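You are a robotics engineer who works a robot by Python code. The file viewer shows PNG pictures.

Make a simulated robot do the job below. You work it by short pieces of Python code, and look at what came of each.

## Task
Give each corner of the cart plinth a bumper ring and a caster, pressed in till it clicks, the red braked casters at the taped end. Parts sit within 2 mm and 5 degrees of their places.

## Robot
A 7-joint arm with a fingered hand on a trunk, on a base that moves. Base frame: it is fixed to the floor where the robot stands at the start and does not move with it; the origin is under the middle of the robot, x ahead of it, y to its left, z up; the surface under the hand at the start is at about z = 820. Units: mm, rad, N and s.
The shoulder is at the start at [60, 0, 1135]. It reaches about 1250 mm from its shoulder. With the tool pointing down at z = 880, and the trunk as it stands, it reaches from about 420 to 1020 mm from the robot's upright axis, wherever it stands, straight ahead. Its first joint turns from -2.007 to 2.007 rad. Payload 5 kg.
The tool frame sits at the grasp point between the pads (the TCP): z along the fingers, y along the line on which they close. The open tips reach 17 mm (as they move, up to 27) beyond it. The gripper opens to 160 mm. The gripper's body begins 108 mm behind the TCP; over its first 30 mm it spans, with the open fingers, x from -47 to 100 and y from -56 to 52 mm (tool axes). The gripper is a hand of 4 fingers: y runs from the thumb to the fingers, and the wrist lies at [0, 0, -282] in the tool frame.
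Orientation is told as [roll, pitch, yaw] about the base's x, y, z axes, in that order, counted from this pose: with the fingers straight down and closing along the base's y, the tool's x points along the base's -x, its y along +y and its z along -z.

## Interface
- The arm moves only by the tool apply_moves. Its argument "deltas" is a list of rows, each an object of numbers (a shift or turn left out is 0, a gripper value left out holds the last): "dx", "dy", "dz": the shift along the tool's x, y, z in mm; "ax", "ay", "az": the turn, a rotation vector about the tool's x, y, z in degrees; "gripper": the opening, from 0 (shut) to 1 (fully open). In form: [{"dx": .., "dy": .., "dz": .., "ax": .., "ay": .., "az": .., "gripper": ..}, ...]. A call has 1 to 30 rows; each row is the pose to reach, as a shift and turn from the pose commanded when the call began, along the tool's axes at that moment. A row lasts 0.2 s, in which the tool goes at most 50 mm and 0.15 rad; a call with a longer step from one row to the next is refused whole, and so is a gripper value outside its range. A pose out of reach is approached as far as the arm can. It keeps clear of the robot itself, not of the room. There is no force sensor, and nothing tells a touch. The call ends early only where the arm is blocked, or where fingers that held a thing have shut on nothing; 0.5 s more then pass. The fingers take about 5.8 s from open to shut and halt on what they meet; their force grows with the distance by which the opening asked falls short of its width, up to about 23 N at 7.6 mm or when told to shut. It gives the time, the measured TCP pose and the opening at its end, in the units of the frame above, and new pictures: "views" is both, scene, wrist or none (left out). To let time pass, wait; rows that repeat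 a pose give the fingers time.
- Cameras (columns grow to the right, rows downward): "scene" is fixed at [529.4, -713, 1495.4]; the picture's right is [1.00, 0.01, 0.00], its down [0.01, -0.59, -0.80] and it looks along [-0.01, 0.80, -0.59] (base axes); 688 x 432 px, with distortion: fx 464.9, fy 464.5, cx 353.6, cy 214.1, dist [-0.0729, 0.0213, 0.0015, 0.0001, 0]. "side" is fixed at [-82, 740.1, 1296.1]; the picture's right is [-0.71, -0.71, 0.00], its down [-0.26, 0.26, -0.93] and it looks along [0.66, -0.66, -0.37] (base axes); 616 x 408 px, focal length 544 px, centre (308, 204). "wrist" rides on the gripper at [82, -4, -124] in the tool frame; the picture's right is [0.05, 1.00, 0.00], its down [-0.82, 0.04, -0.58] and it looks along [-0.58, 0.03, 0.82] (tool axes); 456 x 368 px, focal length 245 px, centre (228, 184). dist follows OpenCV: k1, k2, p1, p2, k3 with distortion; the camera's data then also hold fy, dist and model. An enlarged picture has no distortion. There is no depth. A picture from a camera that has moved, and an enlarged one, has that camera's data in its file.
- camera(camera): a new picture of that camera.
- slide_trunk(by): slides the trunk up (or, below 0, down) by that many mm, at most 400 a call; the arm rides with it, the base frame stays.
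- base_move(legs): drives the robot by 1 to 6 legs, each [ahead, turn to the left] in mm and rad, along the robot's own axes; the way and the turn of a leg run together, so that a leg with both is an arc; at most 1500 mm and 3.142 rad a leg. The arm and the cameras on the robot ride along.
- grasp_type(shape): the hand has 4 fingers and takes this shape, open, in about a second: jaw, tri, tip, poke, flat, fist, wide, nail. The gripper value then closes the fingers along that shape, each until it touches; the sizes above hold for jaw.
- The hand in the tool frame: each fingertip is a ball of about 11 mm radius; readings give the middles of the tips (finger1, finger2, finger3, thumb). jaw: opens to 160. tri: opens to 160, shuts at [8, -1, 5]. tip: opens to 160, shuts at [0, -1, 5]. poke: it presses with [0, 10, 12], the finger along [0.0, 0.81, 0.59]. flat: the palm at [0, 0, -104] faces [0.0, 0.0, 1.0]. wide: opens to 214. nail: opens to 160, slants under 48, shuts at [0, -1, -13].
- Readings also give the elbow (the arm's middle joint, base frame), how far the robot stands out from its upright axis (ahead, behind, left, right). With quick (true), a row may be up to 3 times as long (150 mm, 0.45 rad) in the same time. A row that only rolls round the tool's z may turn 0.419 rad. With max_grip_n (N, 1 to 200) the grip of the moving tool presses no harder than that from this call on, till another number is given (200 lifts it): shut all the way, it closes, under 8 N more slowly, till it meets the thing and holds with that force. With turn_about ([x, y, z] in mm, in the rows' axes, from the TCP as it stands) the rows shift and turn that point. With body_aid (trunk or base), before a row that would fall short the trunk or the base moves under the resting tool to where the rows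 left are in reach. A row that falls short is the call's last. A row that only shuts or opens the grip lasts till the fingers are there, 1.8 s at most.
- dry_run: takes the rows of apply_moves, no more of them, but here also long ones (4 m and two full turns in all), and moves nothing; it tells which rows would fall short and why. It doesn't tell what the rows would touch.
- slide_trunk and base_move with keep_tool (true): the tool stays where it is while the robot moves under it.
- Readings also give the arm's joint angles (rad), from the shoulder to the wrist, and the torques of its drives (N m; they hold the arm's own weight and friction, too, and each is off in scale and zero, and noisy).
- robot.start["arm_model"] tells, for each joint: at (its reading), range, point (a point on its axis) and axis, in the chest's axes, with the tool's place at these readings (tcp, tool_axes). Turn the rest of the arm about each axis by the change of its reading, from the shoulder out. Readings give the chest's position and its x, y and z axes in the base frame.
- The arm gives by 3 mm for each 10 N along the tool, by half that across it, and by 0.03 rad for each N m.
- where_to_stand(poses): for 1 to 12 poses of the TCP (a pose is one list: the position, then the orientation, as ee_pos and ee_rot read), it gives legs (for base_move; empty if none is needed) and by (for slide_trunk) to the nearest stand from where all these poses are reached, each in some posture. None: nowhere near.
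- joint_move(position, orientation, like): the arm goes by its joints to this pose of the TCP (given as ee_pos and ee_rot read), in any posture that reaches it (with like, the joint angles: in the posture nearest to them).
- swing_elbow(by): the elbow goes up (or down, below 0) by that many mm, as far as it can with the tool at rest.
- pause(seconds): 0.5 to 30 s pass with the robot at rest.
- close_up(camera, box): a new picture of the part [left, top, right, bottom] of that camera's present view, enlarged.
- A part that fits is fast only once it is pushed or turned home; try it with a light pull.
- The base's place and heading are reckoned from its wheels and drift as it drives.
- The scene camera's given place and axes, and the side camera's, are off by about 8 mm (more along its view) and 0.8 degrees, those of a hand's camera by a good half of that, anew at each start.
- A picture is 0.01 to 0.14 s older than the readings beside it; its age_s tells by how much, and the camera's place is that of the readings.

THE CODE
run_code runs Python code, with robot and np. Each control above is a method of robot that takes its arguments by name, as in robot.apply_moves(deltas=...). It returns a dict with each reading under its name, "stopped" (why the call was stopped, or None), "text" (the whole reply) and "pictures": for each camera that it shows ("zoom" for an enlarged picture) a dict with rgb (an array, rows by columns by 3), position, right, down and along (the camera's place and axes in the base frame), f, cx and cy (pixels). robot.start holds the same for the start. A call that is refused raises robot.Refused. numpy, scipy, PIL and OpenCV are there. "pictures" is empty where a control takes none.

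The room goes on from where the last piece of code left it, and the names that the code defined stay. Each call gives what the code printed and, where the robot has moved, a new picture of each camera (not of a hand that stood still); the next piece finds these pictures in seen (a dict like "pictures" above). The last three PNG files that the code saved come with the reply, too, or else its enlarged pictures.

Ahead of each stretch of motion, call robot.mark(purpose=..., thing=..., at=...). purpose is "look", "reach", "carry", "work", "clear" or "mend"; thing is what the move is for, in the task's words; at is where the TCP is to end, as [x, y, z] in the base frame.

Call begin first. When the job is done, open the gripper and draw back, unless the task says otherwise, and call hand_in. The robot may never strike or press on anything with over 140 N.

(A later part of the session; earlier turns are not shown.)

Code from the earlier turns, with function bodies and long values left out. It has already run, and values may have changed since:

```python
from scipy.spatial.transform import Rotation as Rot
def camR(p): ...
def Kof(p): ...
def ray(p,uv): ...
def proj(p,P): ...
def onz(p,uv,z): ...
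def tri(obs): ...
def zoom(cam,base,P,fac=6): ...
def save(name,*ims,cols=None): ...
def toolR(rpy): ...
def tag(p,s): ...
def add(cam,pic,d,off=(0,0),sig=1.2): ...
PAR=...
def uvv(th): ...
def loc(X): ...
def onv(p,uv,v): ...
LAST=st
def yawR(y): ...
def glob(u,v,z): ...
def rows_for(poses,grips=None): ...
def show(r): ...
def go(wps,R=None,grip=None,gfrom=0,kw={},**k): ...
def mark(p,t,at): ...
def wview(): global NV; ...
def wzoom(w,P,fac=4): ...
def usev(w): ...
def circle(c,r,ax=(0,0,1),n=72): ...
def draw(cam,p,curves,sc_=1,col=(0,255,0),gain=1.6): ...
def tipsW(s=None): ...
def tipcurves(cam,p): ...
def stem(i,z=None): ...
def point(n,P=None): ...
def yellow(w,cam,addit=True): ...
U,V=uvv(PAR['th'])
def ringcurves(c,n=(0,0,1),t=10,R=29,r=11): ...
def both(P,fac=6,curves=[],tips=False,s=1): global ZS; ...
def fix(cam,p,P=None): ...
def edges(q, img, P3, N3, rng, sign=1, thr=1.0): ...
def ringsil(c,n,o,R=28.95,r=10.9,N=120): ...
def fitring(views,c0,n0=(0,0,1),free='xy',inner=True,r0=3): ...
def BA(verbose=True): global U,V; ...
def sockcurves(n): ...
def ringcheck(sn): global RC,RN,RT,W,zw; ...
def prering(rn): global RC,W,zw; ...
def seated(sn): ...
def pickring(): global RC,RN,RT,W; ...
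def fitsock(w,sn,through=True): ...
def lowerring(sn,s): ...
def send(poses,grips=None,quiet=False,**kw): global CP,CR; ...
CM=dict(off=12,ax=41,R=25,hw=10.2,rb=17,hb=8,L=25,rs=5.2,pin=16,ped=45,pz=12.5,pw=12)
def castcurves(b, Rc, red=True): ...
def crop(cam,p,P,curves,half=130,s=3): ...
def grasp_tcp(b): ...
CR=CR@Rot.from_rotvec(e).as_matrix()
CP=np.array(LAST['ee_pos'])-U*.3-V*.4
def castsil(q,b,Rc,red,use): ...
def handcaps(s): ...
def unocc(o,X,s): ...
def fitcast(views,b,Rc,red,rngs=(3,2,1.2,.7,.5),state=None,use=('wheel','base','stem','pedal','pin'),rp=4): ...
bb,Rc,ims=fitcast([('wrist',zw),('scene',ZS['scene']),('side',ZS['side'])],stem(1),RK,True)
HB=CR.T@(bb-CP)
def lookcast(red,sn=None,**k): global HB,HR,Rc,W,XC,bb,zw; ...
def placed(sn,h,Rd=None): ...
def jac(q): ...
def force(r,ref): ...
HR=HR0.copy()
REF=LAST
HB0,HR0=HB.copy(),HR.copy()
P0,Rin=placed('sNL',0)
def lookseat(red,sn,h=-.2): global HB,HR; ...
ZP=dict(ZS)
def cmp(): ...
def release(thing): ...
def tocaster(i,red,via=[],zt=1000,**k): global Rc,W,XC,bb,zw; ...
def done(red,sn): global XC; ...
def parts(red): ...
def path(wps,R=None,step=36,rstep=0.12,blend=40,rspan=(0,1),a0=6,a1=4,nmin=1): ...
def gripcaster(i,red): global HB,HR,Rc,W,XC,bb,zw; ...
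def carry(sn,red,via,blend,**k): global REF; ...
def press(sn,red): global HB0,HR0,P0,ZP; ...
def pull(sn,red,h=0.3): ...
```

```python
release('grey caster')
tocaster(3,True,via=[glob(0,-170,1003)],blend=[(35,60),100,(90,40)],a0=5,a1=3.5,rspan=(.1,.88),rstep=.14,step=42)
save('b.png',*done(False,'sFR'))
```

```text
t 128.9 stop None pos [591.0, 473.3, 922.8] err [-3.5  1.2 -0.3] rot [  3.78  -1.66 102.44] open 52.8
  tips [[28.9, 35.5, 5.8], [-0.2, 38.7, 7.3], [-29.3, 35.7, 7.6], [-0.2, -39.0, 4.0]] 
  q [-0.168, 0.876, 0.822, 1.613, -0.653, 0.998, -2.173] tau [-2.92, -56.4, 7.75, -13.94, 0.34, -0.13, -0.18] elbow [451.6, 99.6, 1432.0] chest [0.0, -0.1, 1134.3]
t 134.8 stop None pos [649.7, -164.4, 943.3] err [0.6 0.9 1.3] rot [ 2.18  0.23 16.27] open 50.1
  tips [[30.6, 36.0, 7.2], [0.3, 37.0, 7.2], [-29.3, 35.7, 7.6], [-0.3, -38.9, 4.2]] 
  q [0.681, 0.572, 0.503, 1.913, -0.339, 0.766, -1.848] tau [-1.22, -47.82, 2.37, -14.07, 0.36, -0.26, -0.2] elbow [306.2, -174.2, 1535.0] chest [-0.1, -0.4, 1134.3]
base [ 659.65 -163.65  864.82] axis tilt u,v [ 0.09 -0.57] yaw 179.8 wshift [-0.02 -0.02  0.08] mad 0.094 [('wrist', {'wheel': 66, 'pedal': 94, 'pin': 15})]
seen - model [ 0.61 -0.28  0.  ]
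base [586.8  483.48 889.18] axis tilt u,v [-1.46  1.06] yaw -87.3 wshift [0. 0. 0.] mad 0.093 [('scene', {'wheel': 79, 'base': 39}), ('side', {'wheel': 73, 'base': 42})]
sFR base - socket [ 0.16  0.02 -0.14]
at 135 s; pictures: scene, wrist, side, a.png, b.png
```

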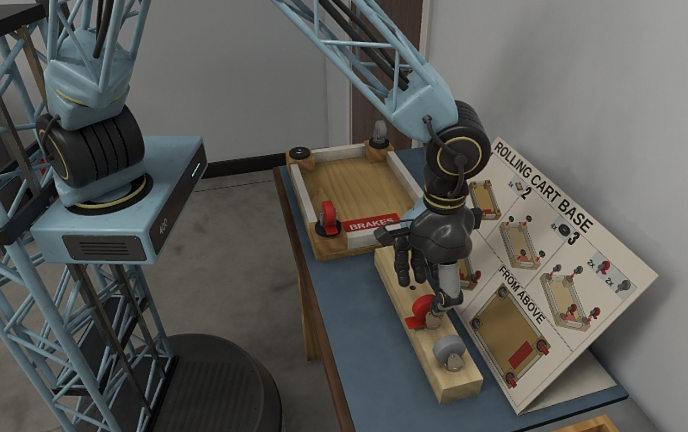

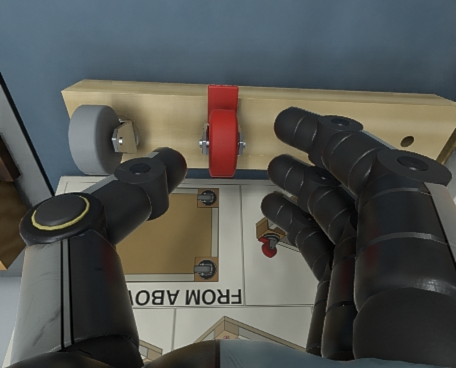

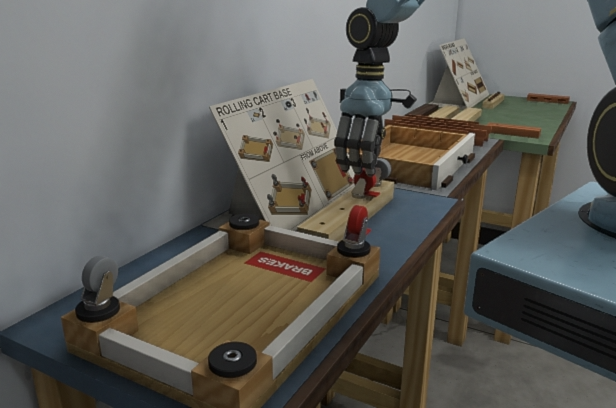

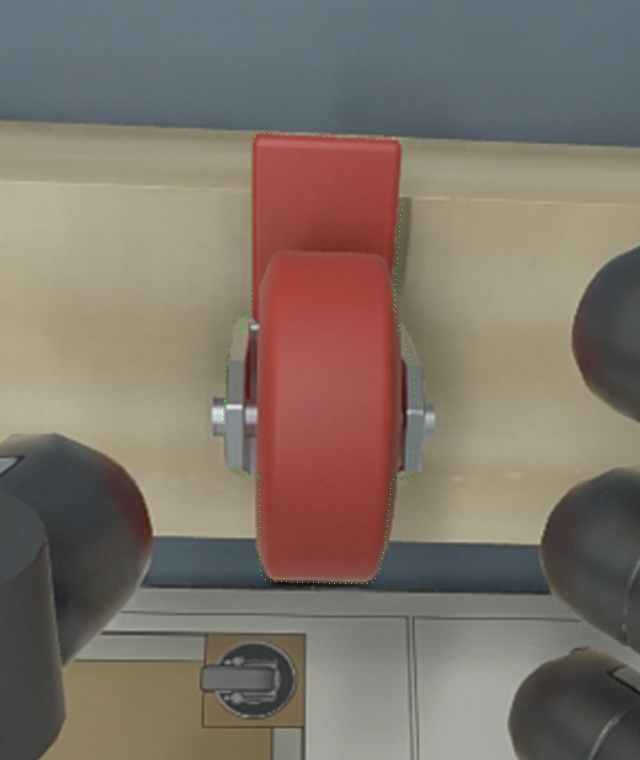

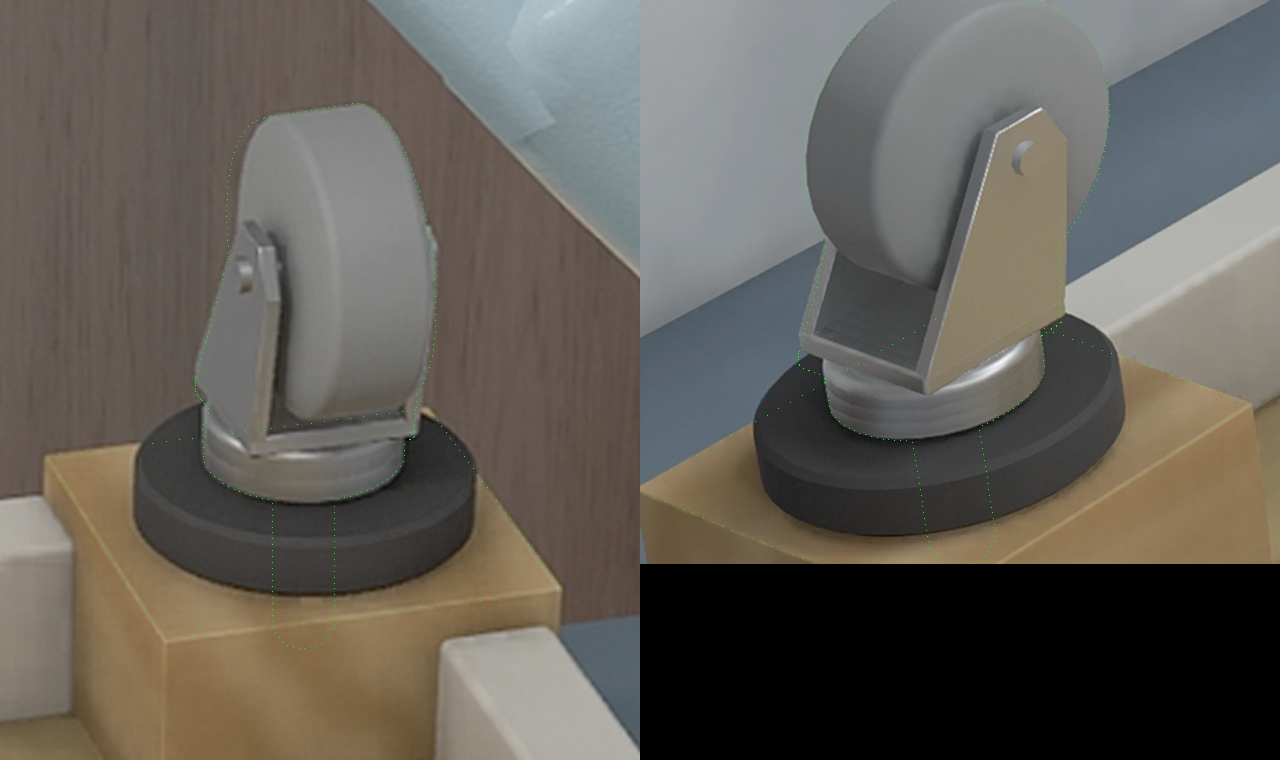

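```python
CM.update(hwr=9,hw=9)
done(False,'sFR')
gripcaster(3,True)
tgt,R=placed('sNR',CM['L']+6)
ps=path([np.r_[CP[:2],990],glob(0,-200,992),np.r_[tgt[:2],988],tgt],R,blend=[(46,70),(100,55),(55,22)],a0=2.2,a1=3.5,rstep=.14,step=42,rspan=(.18,.93))
print(len(ps),robot.dry_run(deltas=rows_for(ps+[placed('sNR',-9)]))['text'])
```

```text
base [586.64 483.44 889.19] axis tilt u,v [-0.36  0.53] yaw -88.3 wshift [0. 0. 0.] mad 0.092 [('scene', {'wheel': 96, 'base': 39}), ('side', {'wheel': 79, 'base': 42})]
sFR base - socket [-0.    0.03 -0.14]
t 139.3 stop None pos [649.2, -166.1, 896.0] err [ 0.1  0.4 -0.3] rot [ 2.18  0.23 16.27] open 18.2
  tips [[29.6, 8.5, 5.4], [-0.2, 23.2, 5.7], [-30.8, 8.5, 4.6], [0.0, -25.0, 2.9]] 
  q [0.651, 0.637, 0.464, 1.927, -0.38, 0.689, -1.817] tau [-3.84, -50.89, 3.14, -13.4, 0.5, -0.07, -0.21] elbow [335.5, -184.6, 1510.7] chest [0.1, -0.5, 1134.3]
base [ 658.93 -161.91  862.26] axis tilt u,v [ 0.83 -1.06] yaw -178.3 wshift [-0.18 -0.63  1.04] mad 0.082 [('wrist', {'wheel': 70, 'pedal': 53, 'pin': 15, 'base': 10}), ('scene', {'wheel': 50, 'pedal': 46, 'base': 7}), ('side', {'pedal': 40, 'base': 32})]
in measured tool [-10.65   0.02  33.73]
[ 660.67 -163.17  861.61]
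25 every row is in reach
fingertips at the last pose, as now bent (base frame): [[687.0, 107.0, 909.0], [665.0, 132.0, 910.0], [672.0, 165.0, 911.0], [711.0, 144.0, 912.0]]
at 139 s; pictures: scene, wrist, side, a.png
```

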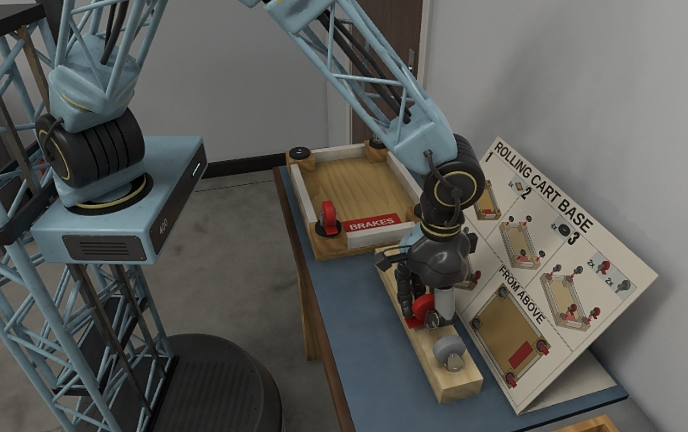

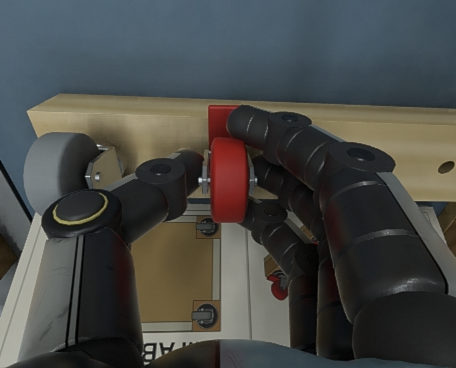

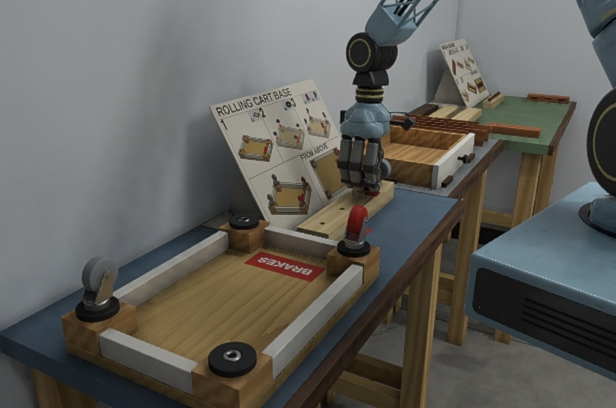

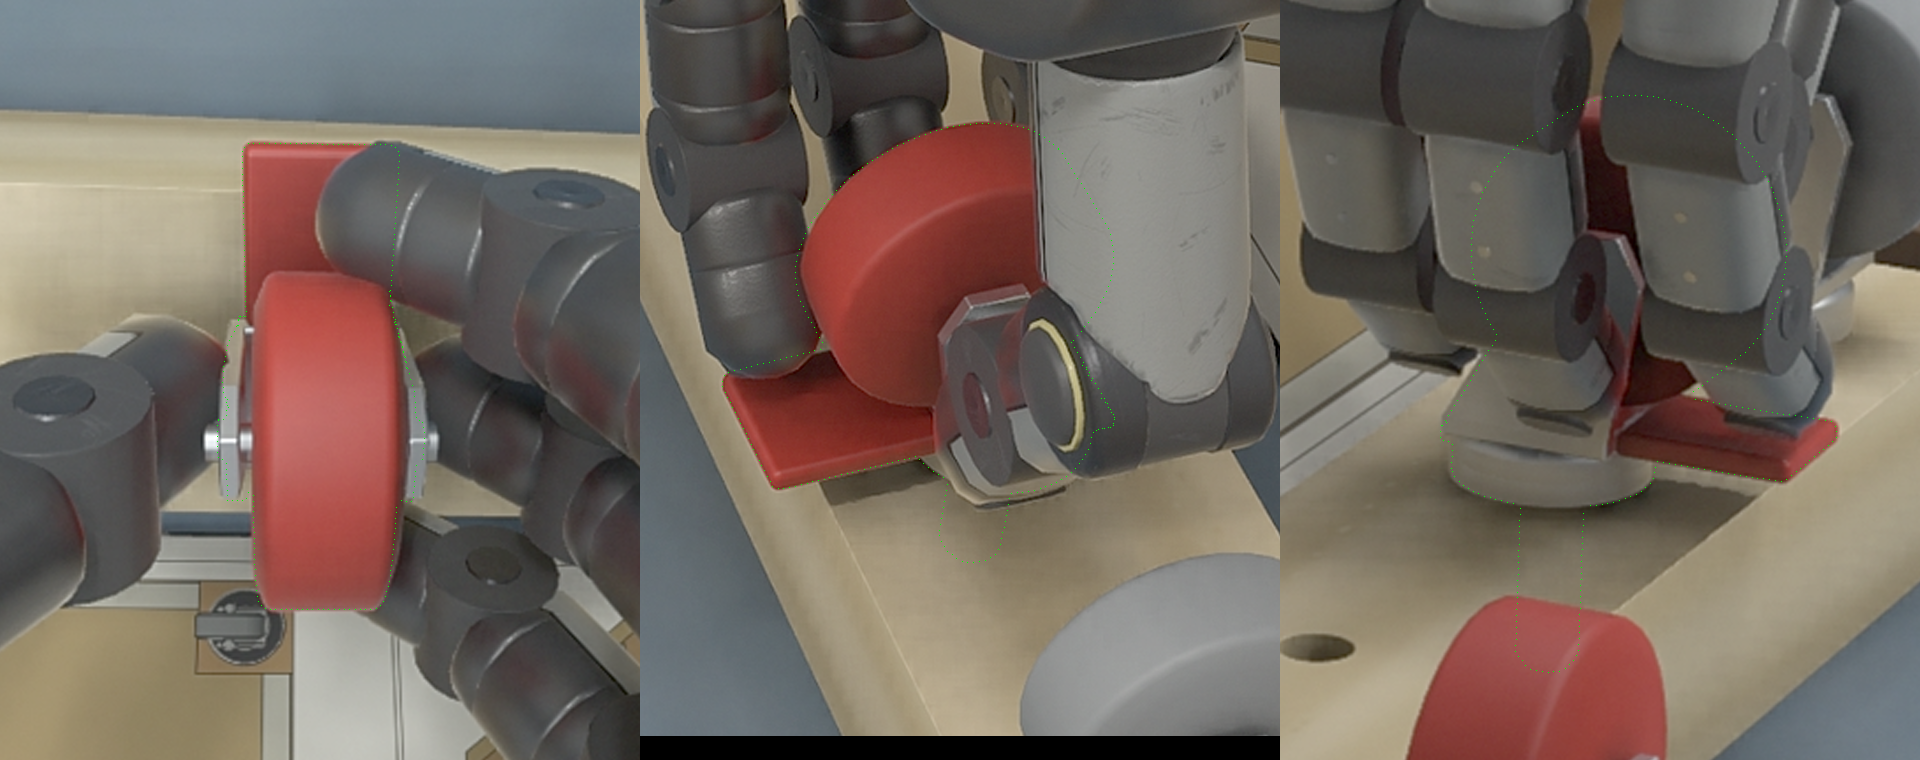

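```python
carry('sNR',True,[glob(0,-200,992)],[(46,70),(100,55),(55,22)],rspan=(.18,.93))
```

```text
25
t 144.8 stop None pos [688.1, 138.6, 964.1] err [-0.4  1.9  0.9] rot [  1.2   -0.92 104.62] open 17.2
  tips [[29.6, 8.5, 5.4], [-0.2, 23.2, 5.7], [-29.7, 7.8, 6.1], [0.0, -25.0, 2.9]] 
  q [0.414, 0.71, 0.857, 1.819, -0.632, 0.939, -2.669] tau [-2.55, -49.2, 6.91, -14.71, 0.3, -0.24, -0.18] elbow [390.5, -109.8, 1493.9] chest [0.1, -0.3, 1134.3]
base [685.46 149.86 929.46] axis tilt u,v [-0.9  -0.44] yaw -91.2 wshift [ 0.67 -0.44  1.79] mad 0.086 [('wrist', {'wheel': 81, 'pedal': 53, 'pin': 12, 'base': 6}), ('scene', {'wheel': 66, 'pedal': 43, 'stem': 42, 'base': 15}), ('side', {'wheel': 50, 'pedal': 3, 'stem': 61, 'base': 39})]
tip - socket (u,v,z) [1.97 2.52 6.14] base - socket [ 1.44  2.26 40.13]
in measured tool [-11.    -1.02  34.81]
at 145 s; pictures: scene, wrist, side, a.png
```

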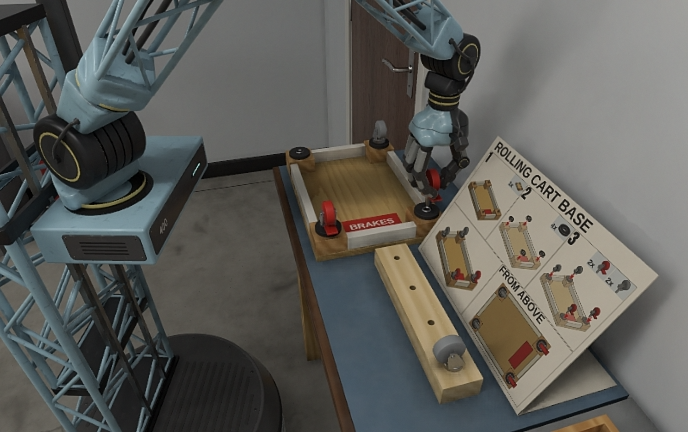

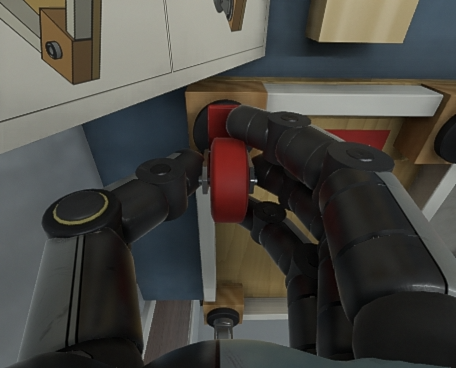

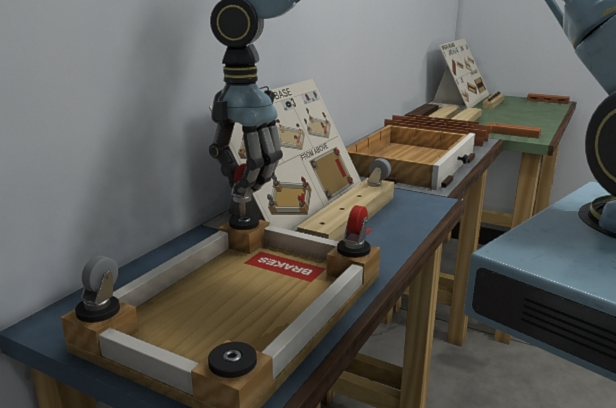

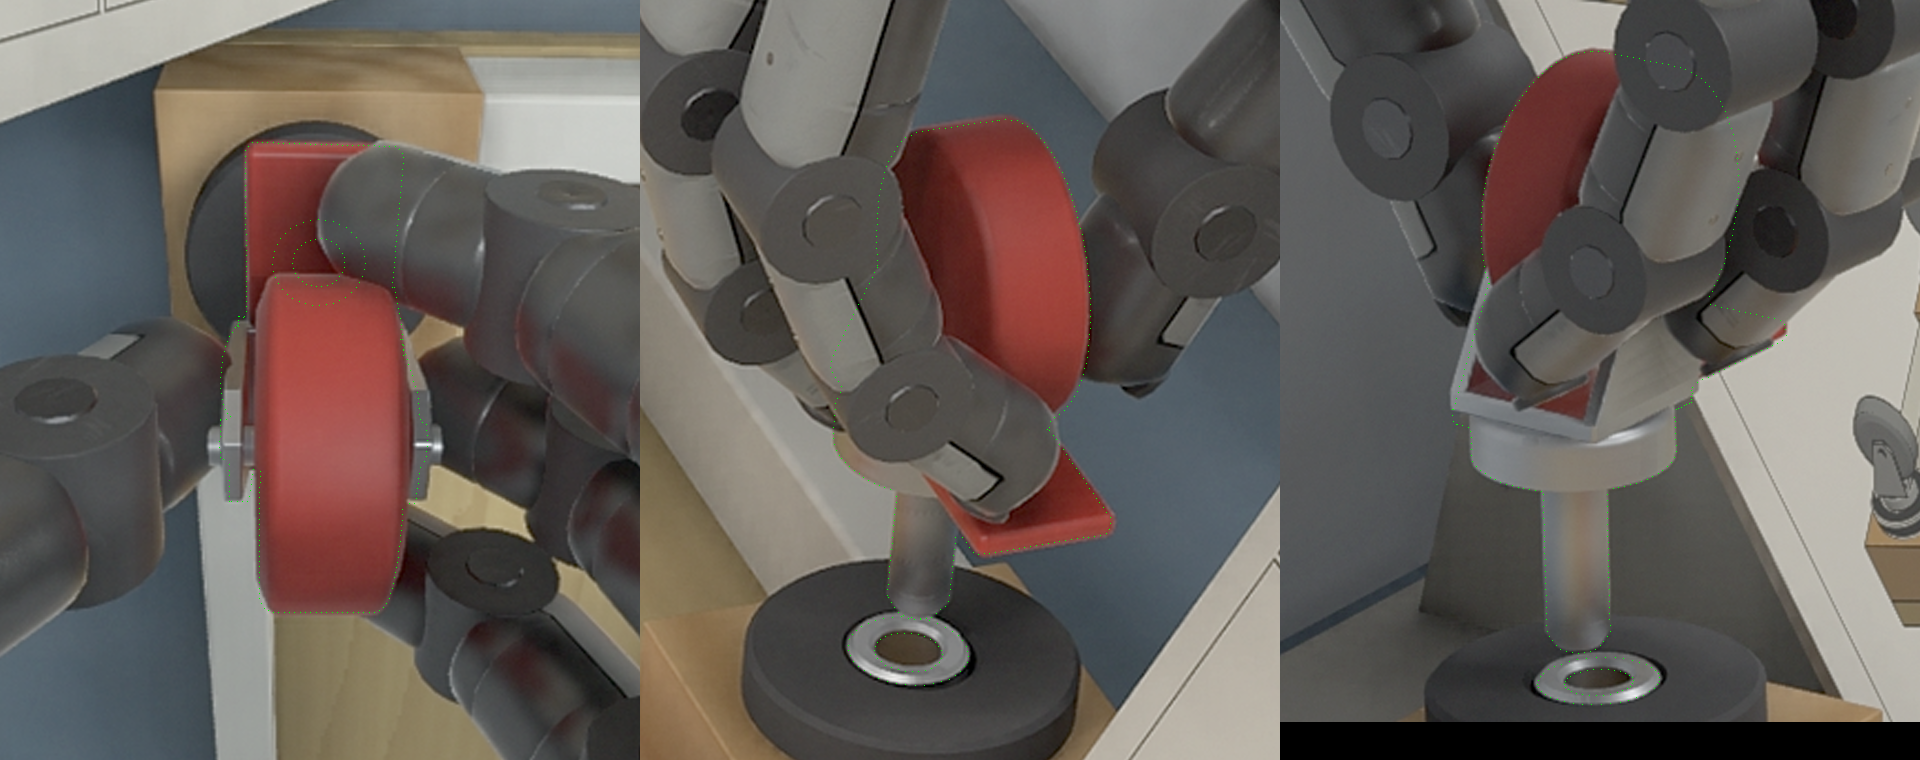

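```python
F=press('sNR',True)
if abs(bb[2]-PAR['zs'])<.7 and 14<F[2]<32 and not LAST['stopped']: pull('sNR',True,1.0)
```

```text
t 148.4 stop None pos [688.5, 137.0, 920.5] err [-1.5  2.   6.3] rot [  2.01  -0.29 105.88] open 18.8
  tips [[30.2, 8.4, 3.8], [0.3, 22.8, 5.6], [-29.8, 7.1, 5.7], [-0.1, -22.9, 2.1]] 
  q [0.384, 0.775, 0.824, 1.82, -0.702, 0.911, -2.642] tau [-0.58, -39.43, 2.09, -5.7, -0.08, -0.26, -0.18] elbow [414.9, -109.6, 1470.9] chest [-1.0, -0.1, 1134.8]
force on tool u,v,z [ 2.4  1.  21. ]
base [684.43 147.42 889.2 ] axis tilt u,v [ 0.4  -0.23] yaw -89.8 wshift [-0.08 -0.36  0.65] mad 0.082 [('wrist', {'wheel': 76, 'pedal': 49, 'pin': 14, 'base': 3}), ('scene', {'wheel': 64, 'pedal': 42, 'base': 15}), ('side', {'wheel': 48, 'base': 39})]
tip - socket (u,v,z) [ -0.48   0.34 -34.12] base - socket [-0.24  0.21 -0.12]
in measured tool [-10.98  -0.04  31.37]
t 149.4 stop None pos [690.5, 135.2, 922.6] err [ 0.5  0.2 -1.6] rot [  2.18  -0.17 105.88] open 17.8
  tips [[30.1, 8.2, 5.9], [-0.4, 23.7, 6.2], [-29.8, 7.1, 5.7], [0.0, -22.8, 3.0]] 
  q [0.384, 0.771, 0.827, 1.82, -0.698, 0.913, -2.644] tau [0.31, -55.34, 7.22, -14.31, -0.02, 0.61, -0.32] elbow [416.1, -111.0, 1471.5] chest [2.3, -0.3, 1134.7]
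force on tool u,v,z [ 3.5  3.1 -8. ]
base [684.55 147.66 889.21] axis tilt u,v [-0.07 -0.39] yaw -89.1 wshift [ 0.3   0.29 -0.71] mad 0.081 [('wrist', {'wheel': 75, 'pedal': 46, 'pin': 9, 'base': 3}), ('scene', {'wheel': 60, 'pedal': 41, 'base': 15}), ('side', {'wheel': 49, 'pedal': 1, 'base': 40})]
tip - socket (u,v,z) [ -0.02   0.64 -34.11] base - socket [-0.06  0.41 -0.11]
in measured tool [-13.51   1.05  33.49]
at 149 s; pictures: scene, wrist, side, a.png, b.png
```

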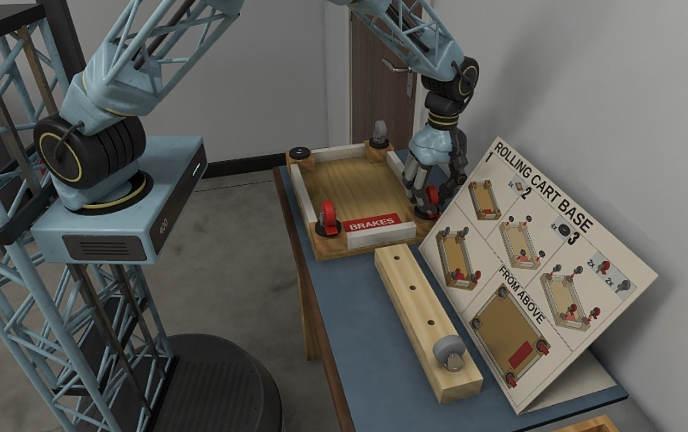

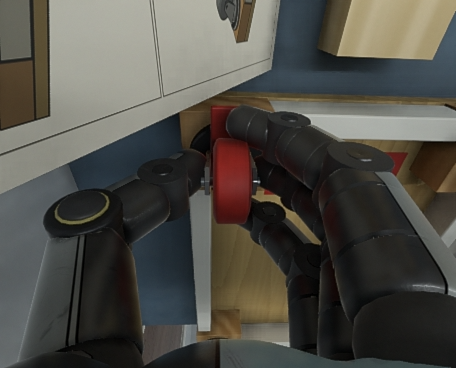

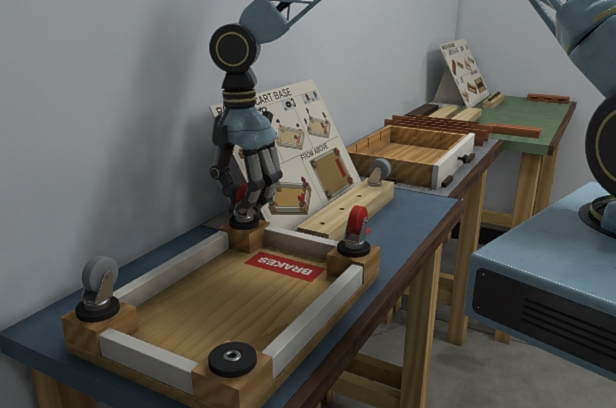

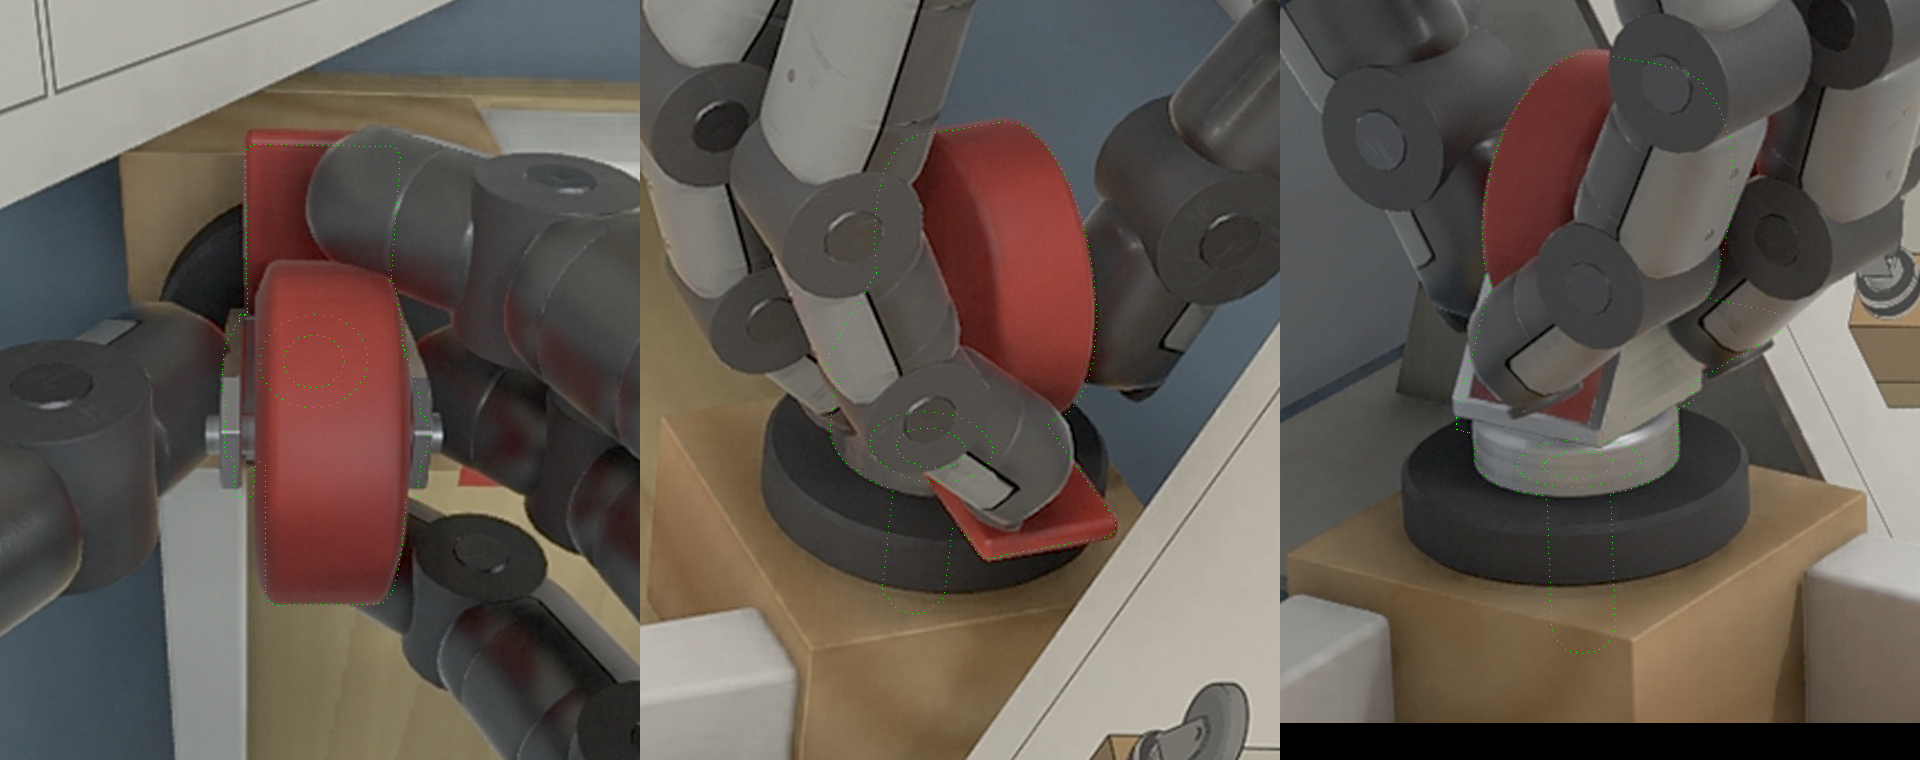

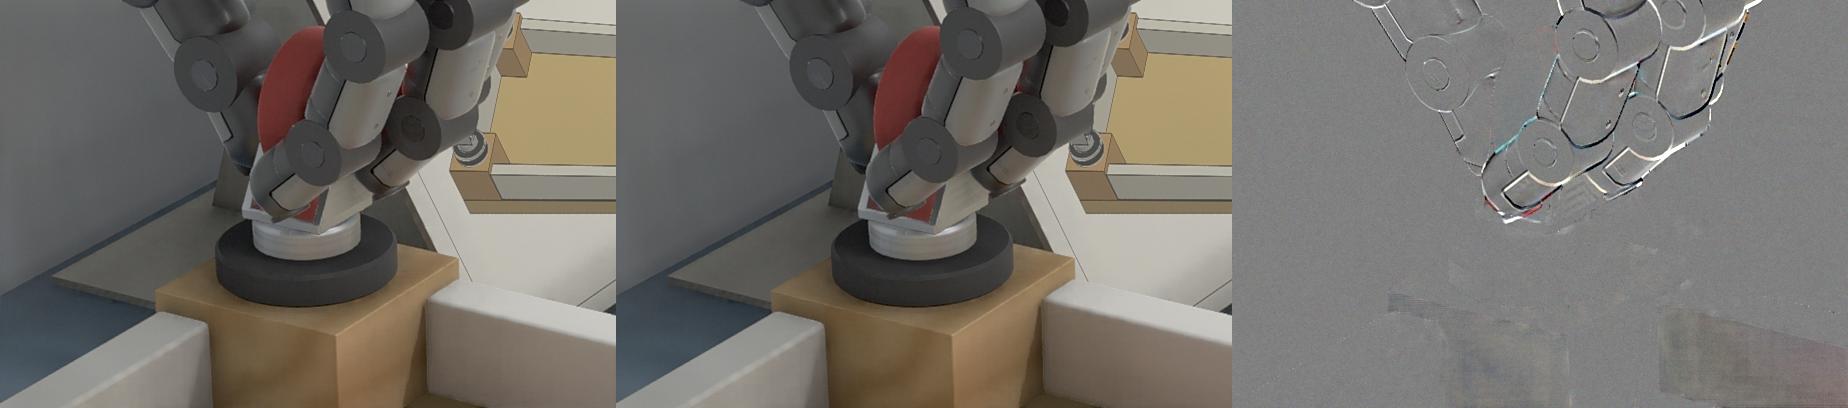

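```python
release('red braked caster')
tocaster(4,False,via=[glob(0,-200,1003)],blend=[(32,50),(55,100),(90,40)],a0=5,a1=3.5,rspan=(.17,.88),rstep=.14,step=42)
save('b.png',*done(True,'sNR'))
```

```text
t 151.3 stop None pos [689.3, 135.2, 922.6] err [-0.7  0.2  0.9] rot [  2.23  -0.17 105.71] open 51.9
  tips [[30.0, 35.5, 6.0], [-0.3, 38.2, 6.2], [-29.6, 36.7, 6.3], [0.8, -38.9, 4.3]] 
  q [0.384, 0.773, 0.826, 1.819, -0.698, 0.916, -2.646] tau [-2.74, -50.52, 7.38, -13.32, 0.37, -0.17, -0.27] elbow [416.1, -111.0, 1471.5] chest [2.1, -0.5, 1135.0]
t 156.7 stop None pos [674.4, -250.9, 943.0] err [0.2 0.8 1. ] rot [ 2.46  0.06 16.39] open 50.3
  tips [[30.0, 35.5, 6.0], [-0.3, 35.6, 5.7], [-29.6, 36.7, 6.3], [0.0, -37.7, 4.0]] 
  q [0.764, 0.654, 0.494, 1.763, -0.353, 0.845, -1.97] tau [-2.51, -53.47, 2.45, -14.73, 0.31, -0.28, -0.18] elbow [315.4, -218.0, 1506.1] chest [2.1, -0.7, 1135.0]
base [ 685.47 -249.82  862.46] axis tilt u,v [-0.   -0.13] yaw 180.0 wshift [-0.01 -0.01  0.02] mad 0.069 [('wrist', {'wheel': 101, 'pin': 11})]
seen - model [ 0.09 -0.17  0.  ]
base [684.63 147.38 889.32] axis tilt u,v [-0.07  0.12] yaw -88.7 wshift [0. 0. 0.] mad 0.08 [('scene', {'wheel': 60, 'pedal': 15, 'base': 25}), ('side', {'wheel': 102, 'pedal': 24, 'base': 40})]
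sNR base - socket [-0.06  0.12 -0.  ]
at 157 s; pictures: scene, wrist, side, a.png, b.png
```

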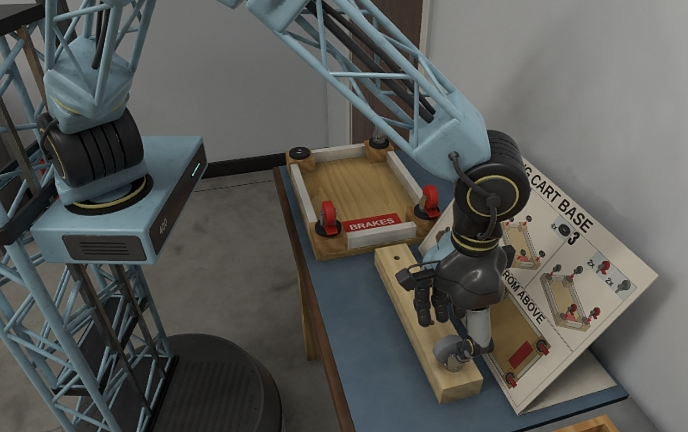

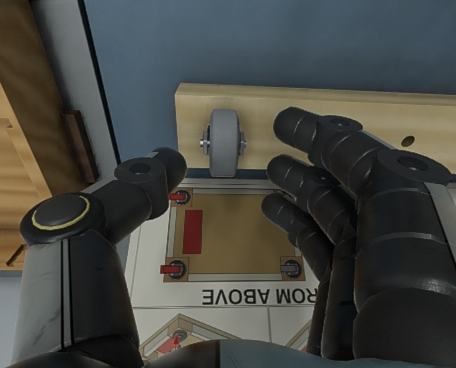

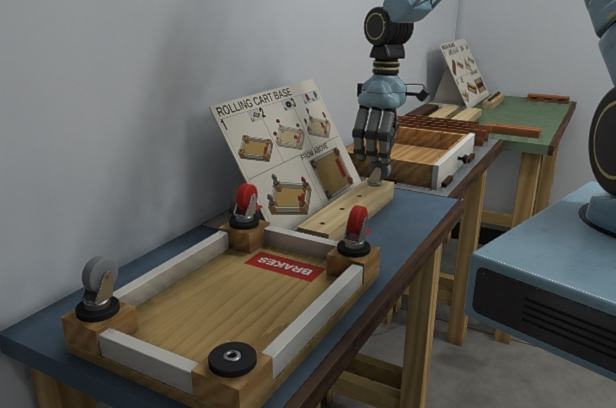

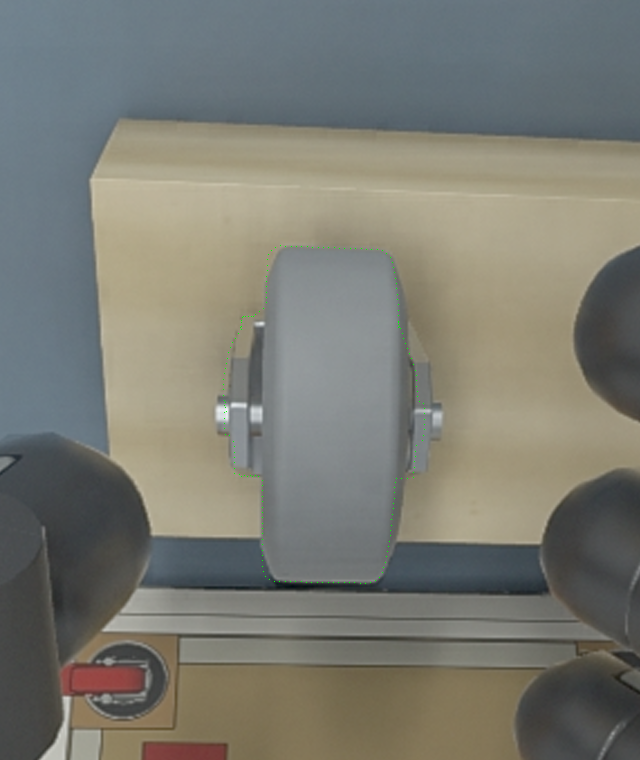

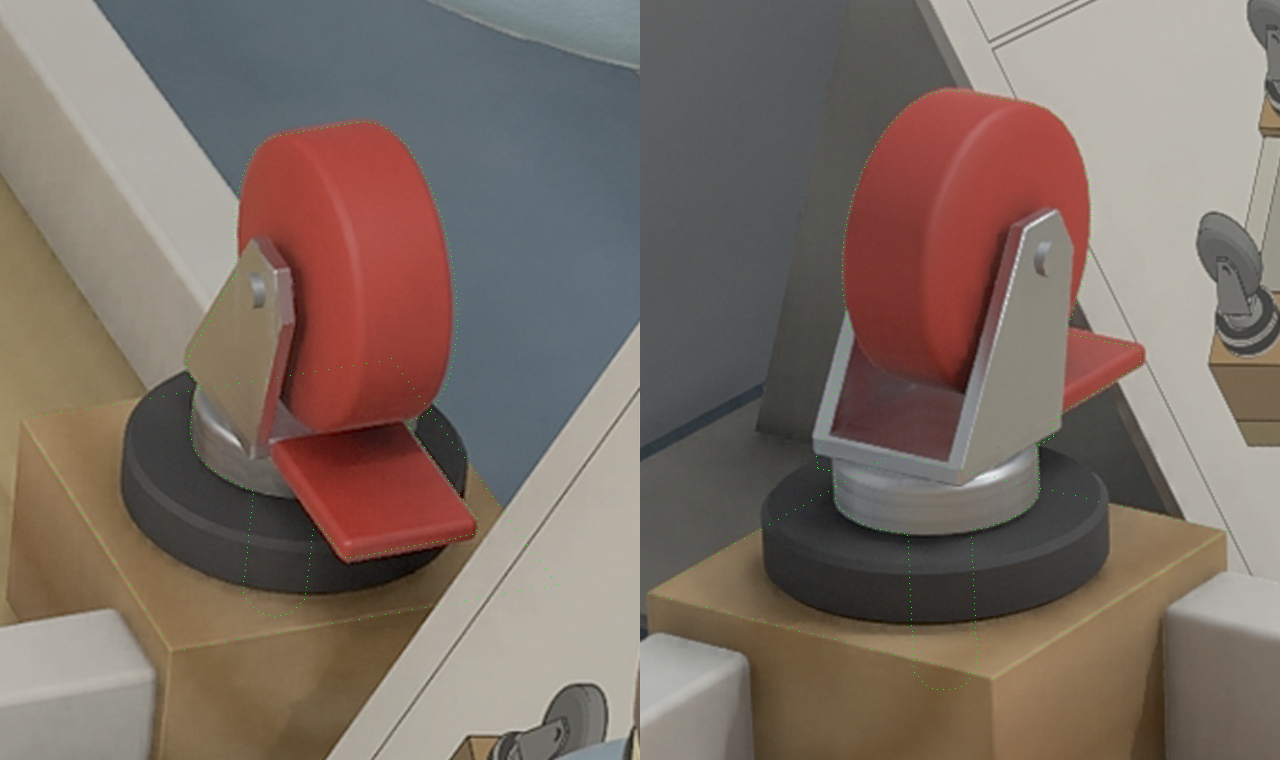

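```python
gripcaster(4,False)
if 15<LAST['opening']<22 and np.linalg.norm(bb-stem(4))<3 and Rc[2,2]>.998:
    tgt,R=placed('sFL',CM['L']+8)
    ps=path([np.r_[CP[:2],995],glob(0,-110,995),np.r_[tgt[:2],990],tgt],R,blend=[(49,80),70,(100,22)],a0=2.3,a1=4.2,rstep=.14,step=48,rspan=(.15,.95))
    mark('carry','grey caster',placed('sFL',0)[0])
    print(len(ps));REF=r=send(ps)
    if not r['stopped']: lookcast(False,'sFL',rngs=(4,3,2,1.2,.7,.5))
```

```text
t 161.2 stop None pos [675.0, -252.4, 897.8] err [0.9 0.3 1.3] rot [ 2.23  0.17 16.44] open 17.6
  tips [[30.7, 10.1, 6.3], [0.4, 21.6, 5.7], [-30.3, 8.2, 5.7], [-0.1, -26.1, 3.7]] 
  q [0.742, 0.712, 0.464, 1.777, -0.386, 0.773, -1.948] tau [-3.24, -55.41, 3.6, -13.32, 0.4, -0.09, -0.15] elbow [333.9, -224.5, 1486.6] chest [2.2, -0.7, 1135.0]
base [ 685.34 -249.52  861.47] axis tilt u,v [1.23 0.94] yaw -178.6 wshift [ 0.23 -0.59  1.51] mad 0.09 [('wrist', {'wheel': 95, 'pin': 14, 'base': 10}), ('scene', {'wheel': 70, 'base': 15}), ('side', {'wheel': 6, 'base': 36})]
in measured tool [-10.84  -1.58  36.26]
[ 685.79 -249.59  861.61]
30
t 167.6 stop None pos [366.6, 407.7, 965.6] err [-2.9  0.6 -0.5] rot [  3.27  -1.2  104.97] open 17.3
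  tips [[30.2, 8.4, 6.0], [0.4, 21.6, 5.7], [-30.6, 6.6, 6.5], [0.7, -25.1, 3.2]] 
  q [-0.099, 0.531, 0.967, 2.155, -0.553, 0.773, -1.979] tau [-2.27, -37.42, 4.48, -12.62, 0.44, -0.34, -0.18] elbow [330.1, 62.1, 1551.4] chest [2.2, -0.2, 1135.0]
base [363.32 418.51 930.38] axis tilt u,v [0.85 0.35] yaw -87.6 wshift [-0.02 -0.18  1.07] mad 0.096 [('wrist', {'wheel': 78, 'pin': 8, 'stem': 6, 'base': 12}), ('scene', {'wheel': 53, 'pin': 6, 'stem': 57, 'base': 38}), ('side', {'wheel': 26, 'stem': 35, 'base': 41})]
tip - socket (u,v,z) [-3.09  0.04  7.06] base - socket [-2.58  0.24 41.05]
in measured tool [-10.55  -1.64  35.42]
at 168 s; pictures: scene, wrist, side, a.png
```

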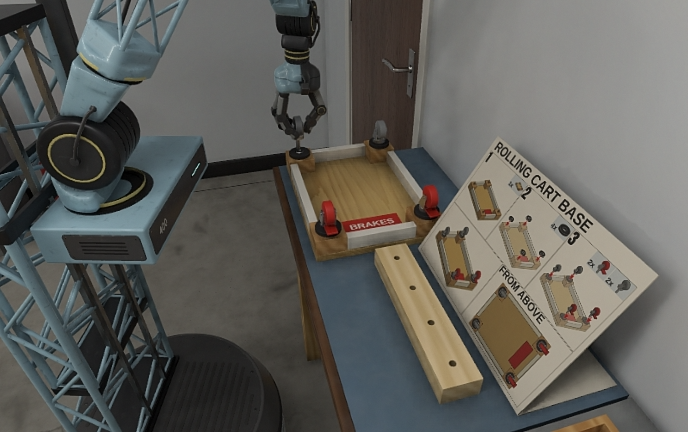

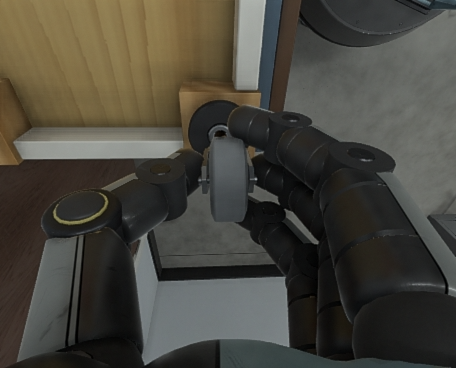

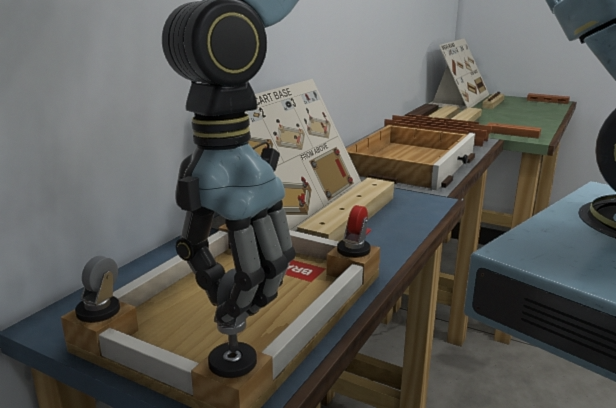

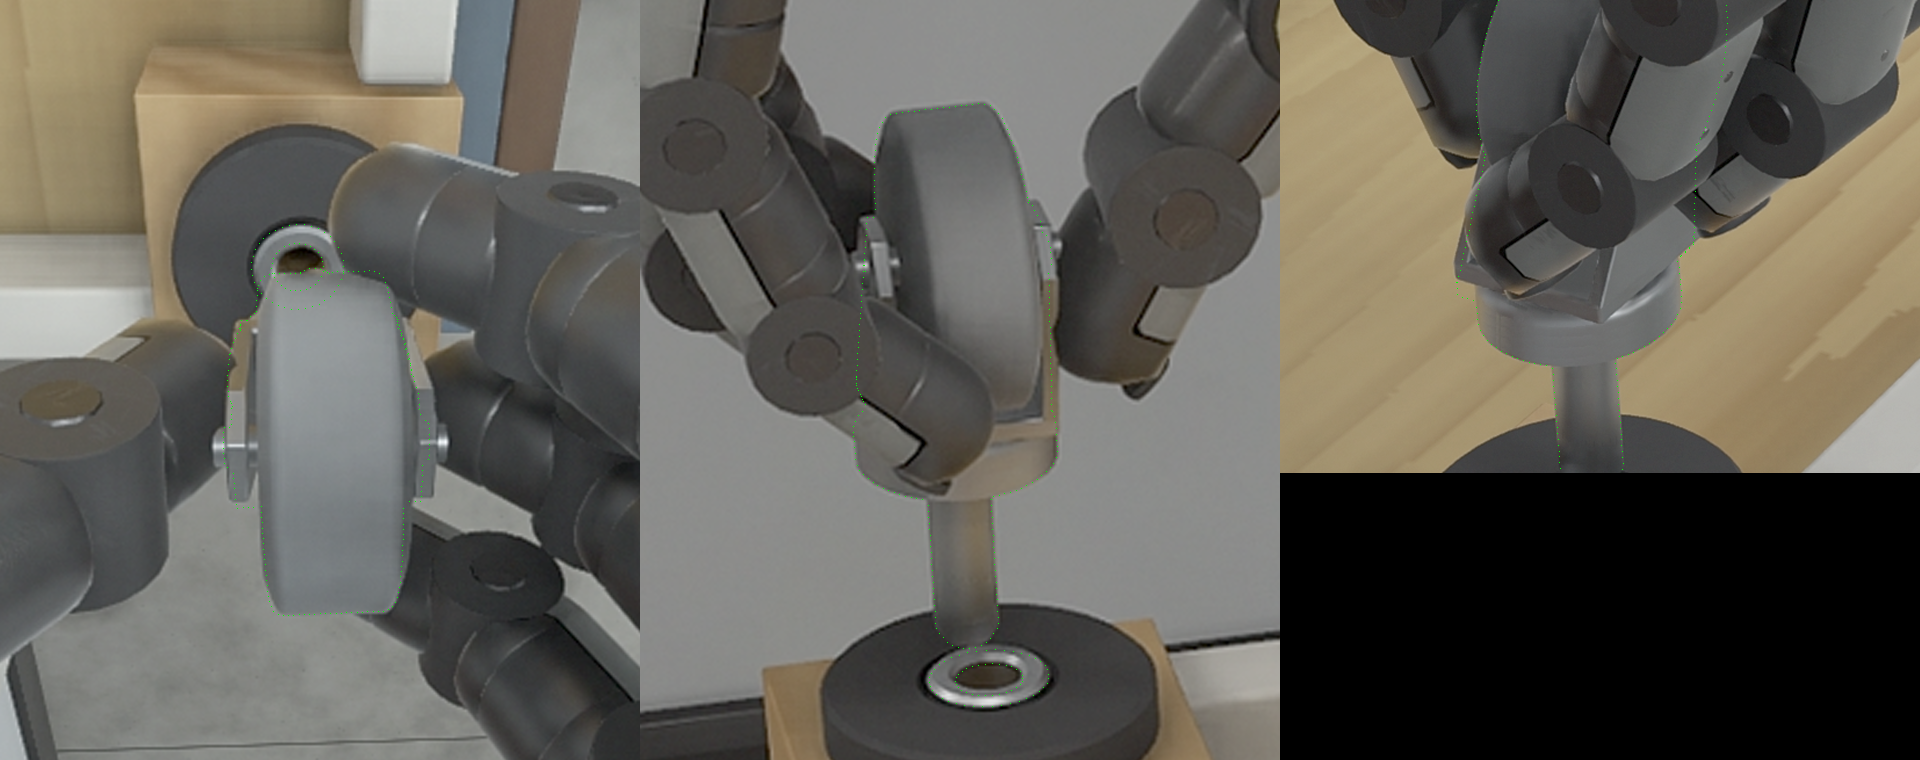

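```python
F=press('sFL',False)
if abs(bb[2]-PAR['zs'])<.7 and 14<F[2]<32 and not LAST['stopped']: pull('sFL',False,0.9)
```

```text
t 171.2 stop None pos [368.2, 407.1, 923.1] err [-4.5 -0.4  7.1] rot [  2.35  -1.66 102.56] open 18.4
  tips [[30.0, 8.1, 4.4], [-0.2, 23.2, 5.2], [-30.6, 6.6, 6.5], [-0.3, -24.2, 2.4]] 
  q [-0.176, 0.579, 0.869, 2.182, -0.639, 0.679, -1.876] tau [-1.63, -31.32, 1.81, -7.7, -0.01, -0.73, -0.24] elbow [345.1, 84.5, 1537.3] chest [-0.1, -0.5, 1135.2]
force on tool u,v,z [-0.7 -0.5 18.5]
base [365.82 418.9  888.96] axis tilt u,v [-0.28  0.65] yaw -89.2 wshift [-1.06 -0.21  0.7 ] mad 0.086 [('wrist', {'wheel': 64, 'pin': 10, 'base': 14}), ('scene', {'wheel': 52, 'base': 36}), ('side', {'wheel': 26, 'base': 43})]
tip - socket (u,v,z) [  0.1   -0.47 -34.36] base - socket [-0.07 -0.08 -0.37]
in measured tool [-11.04  -1.66  34.44]
t 172.1 stop None pos [369.4, 407.0, 922.4] err [-3.3 -0.5 -3.5] rot [  2.58  -1.6  102.56] open 17.6
  tips [[30.4, 7.9, 6.3], [0.5, 23.9, 5.8], [-30.6, 6.6, 6.5], [-0.3, -24.2, 2.4]] 
  q [-0.173, 0.578, 0.874, 2.182, -0.635, 0.682, -1.88] tau [-0.64, -44.32, 5.41, -15.95, 0.17, -0.37, -0.19] elbow [344.8, 82.0, 1537.7] chest [-0.6, 0.5, 1134.5]
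force on tool u,v,z [ -1.9   1.9 -13.1]
base [365.73 419.03 889.  ] axis tilt u,v [-0.17  0.32] yaw -89.5 wshift [ 0.13 -0.76 -0.2 ] mad 0.09 [('wrist', {'wheel': 69, 'pin': 10, 'base': 14}), ('scene', {'wheel': 52, 'pin': 6, 'base': 23}), ('side', {'wheel': 26, 'base': 43})]
tip - socket (u,v,z) [ -0.02  -0.12 -34.32] base - socket [-0.12  0.06 -0.32]
in measured tool [-11.6   -0.55  33.74]
at 172 s; pictures: scene, wrist, side, a.png, b.png
```

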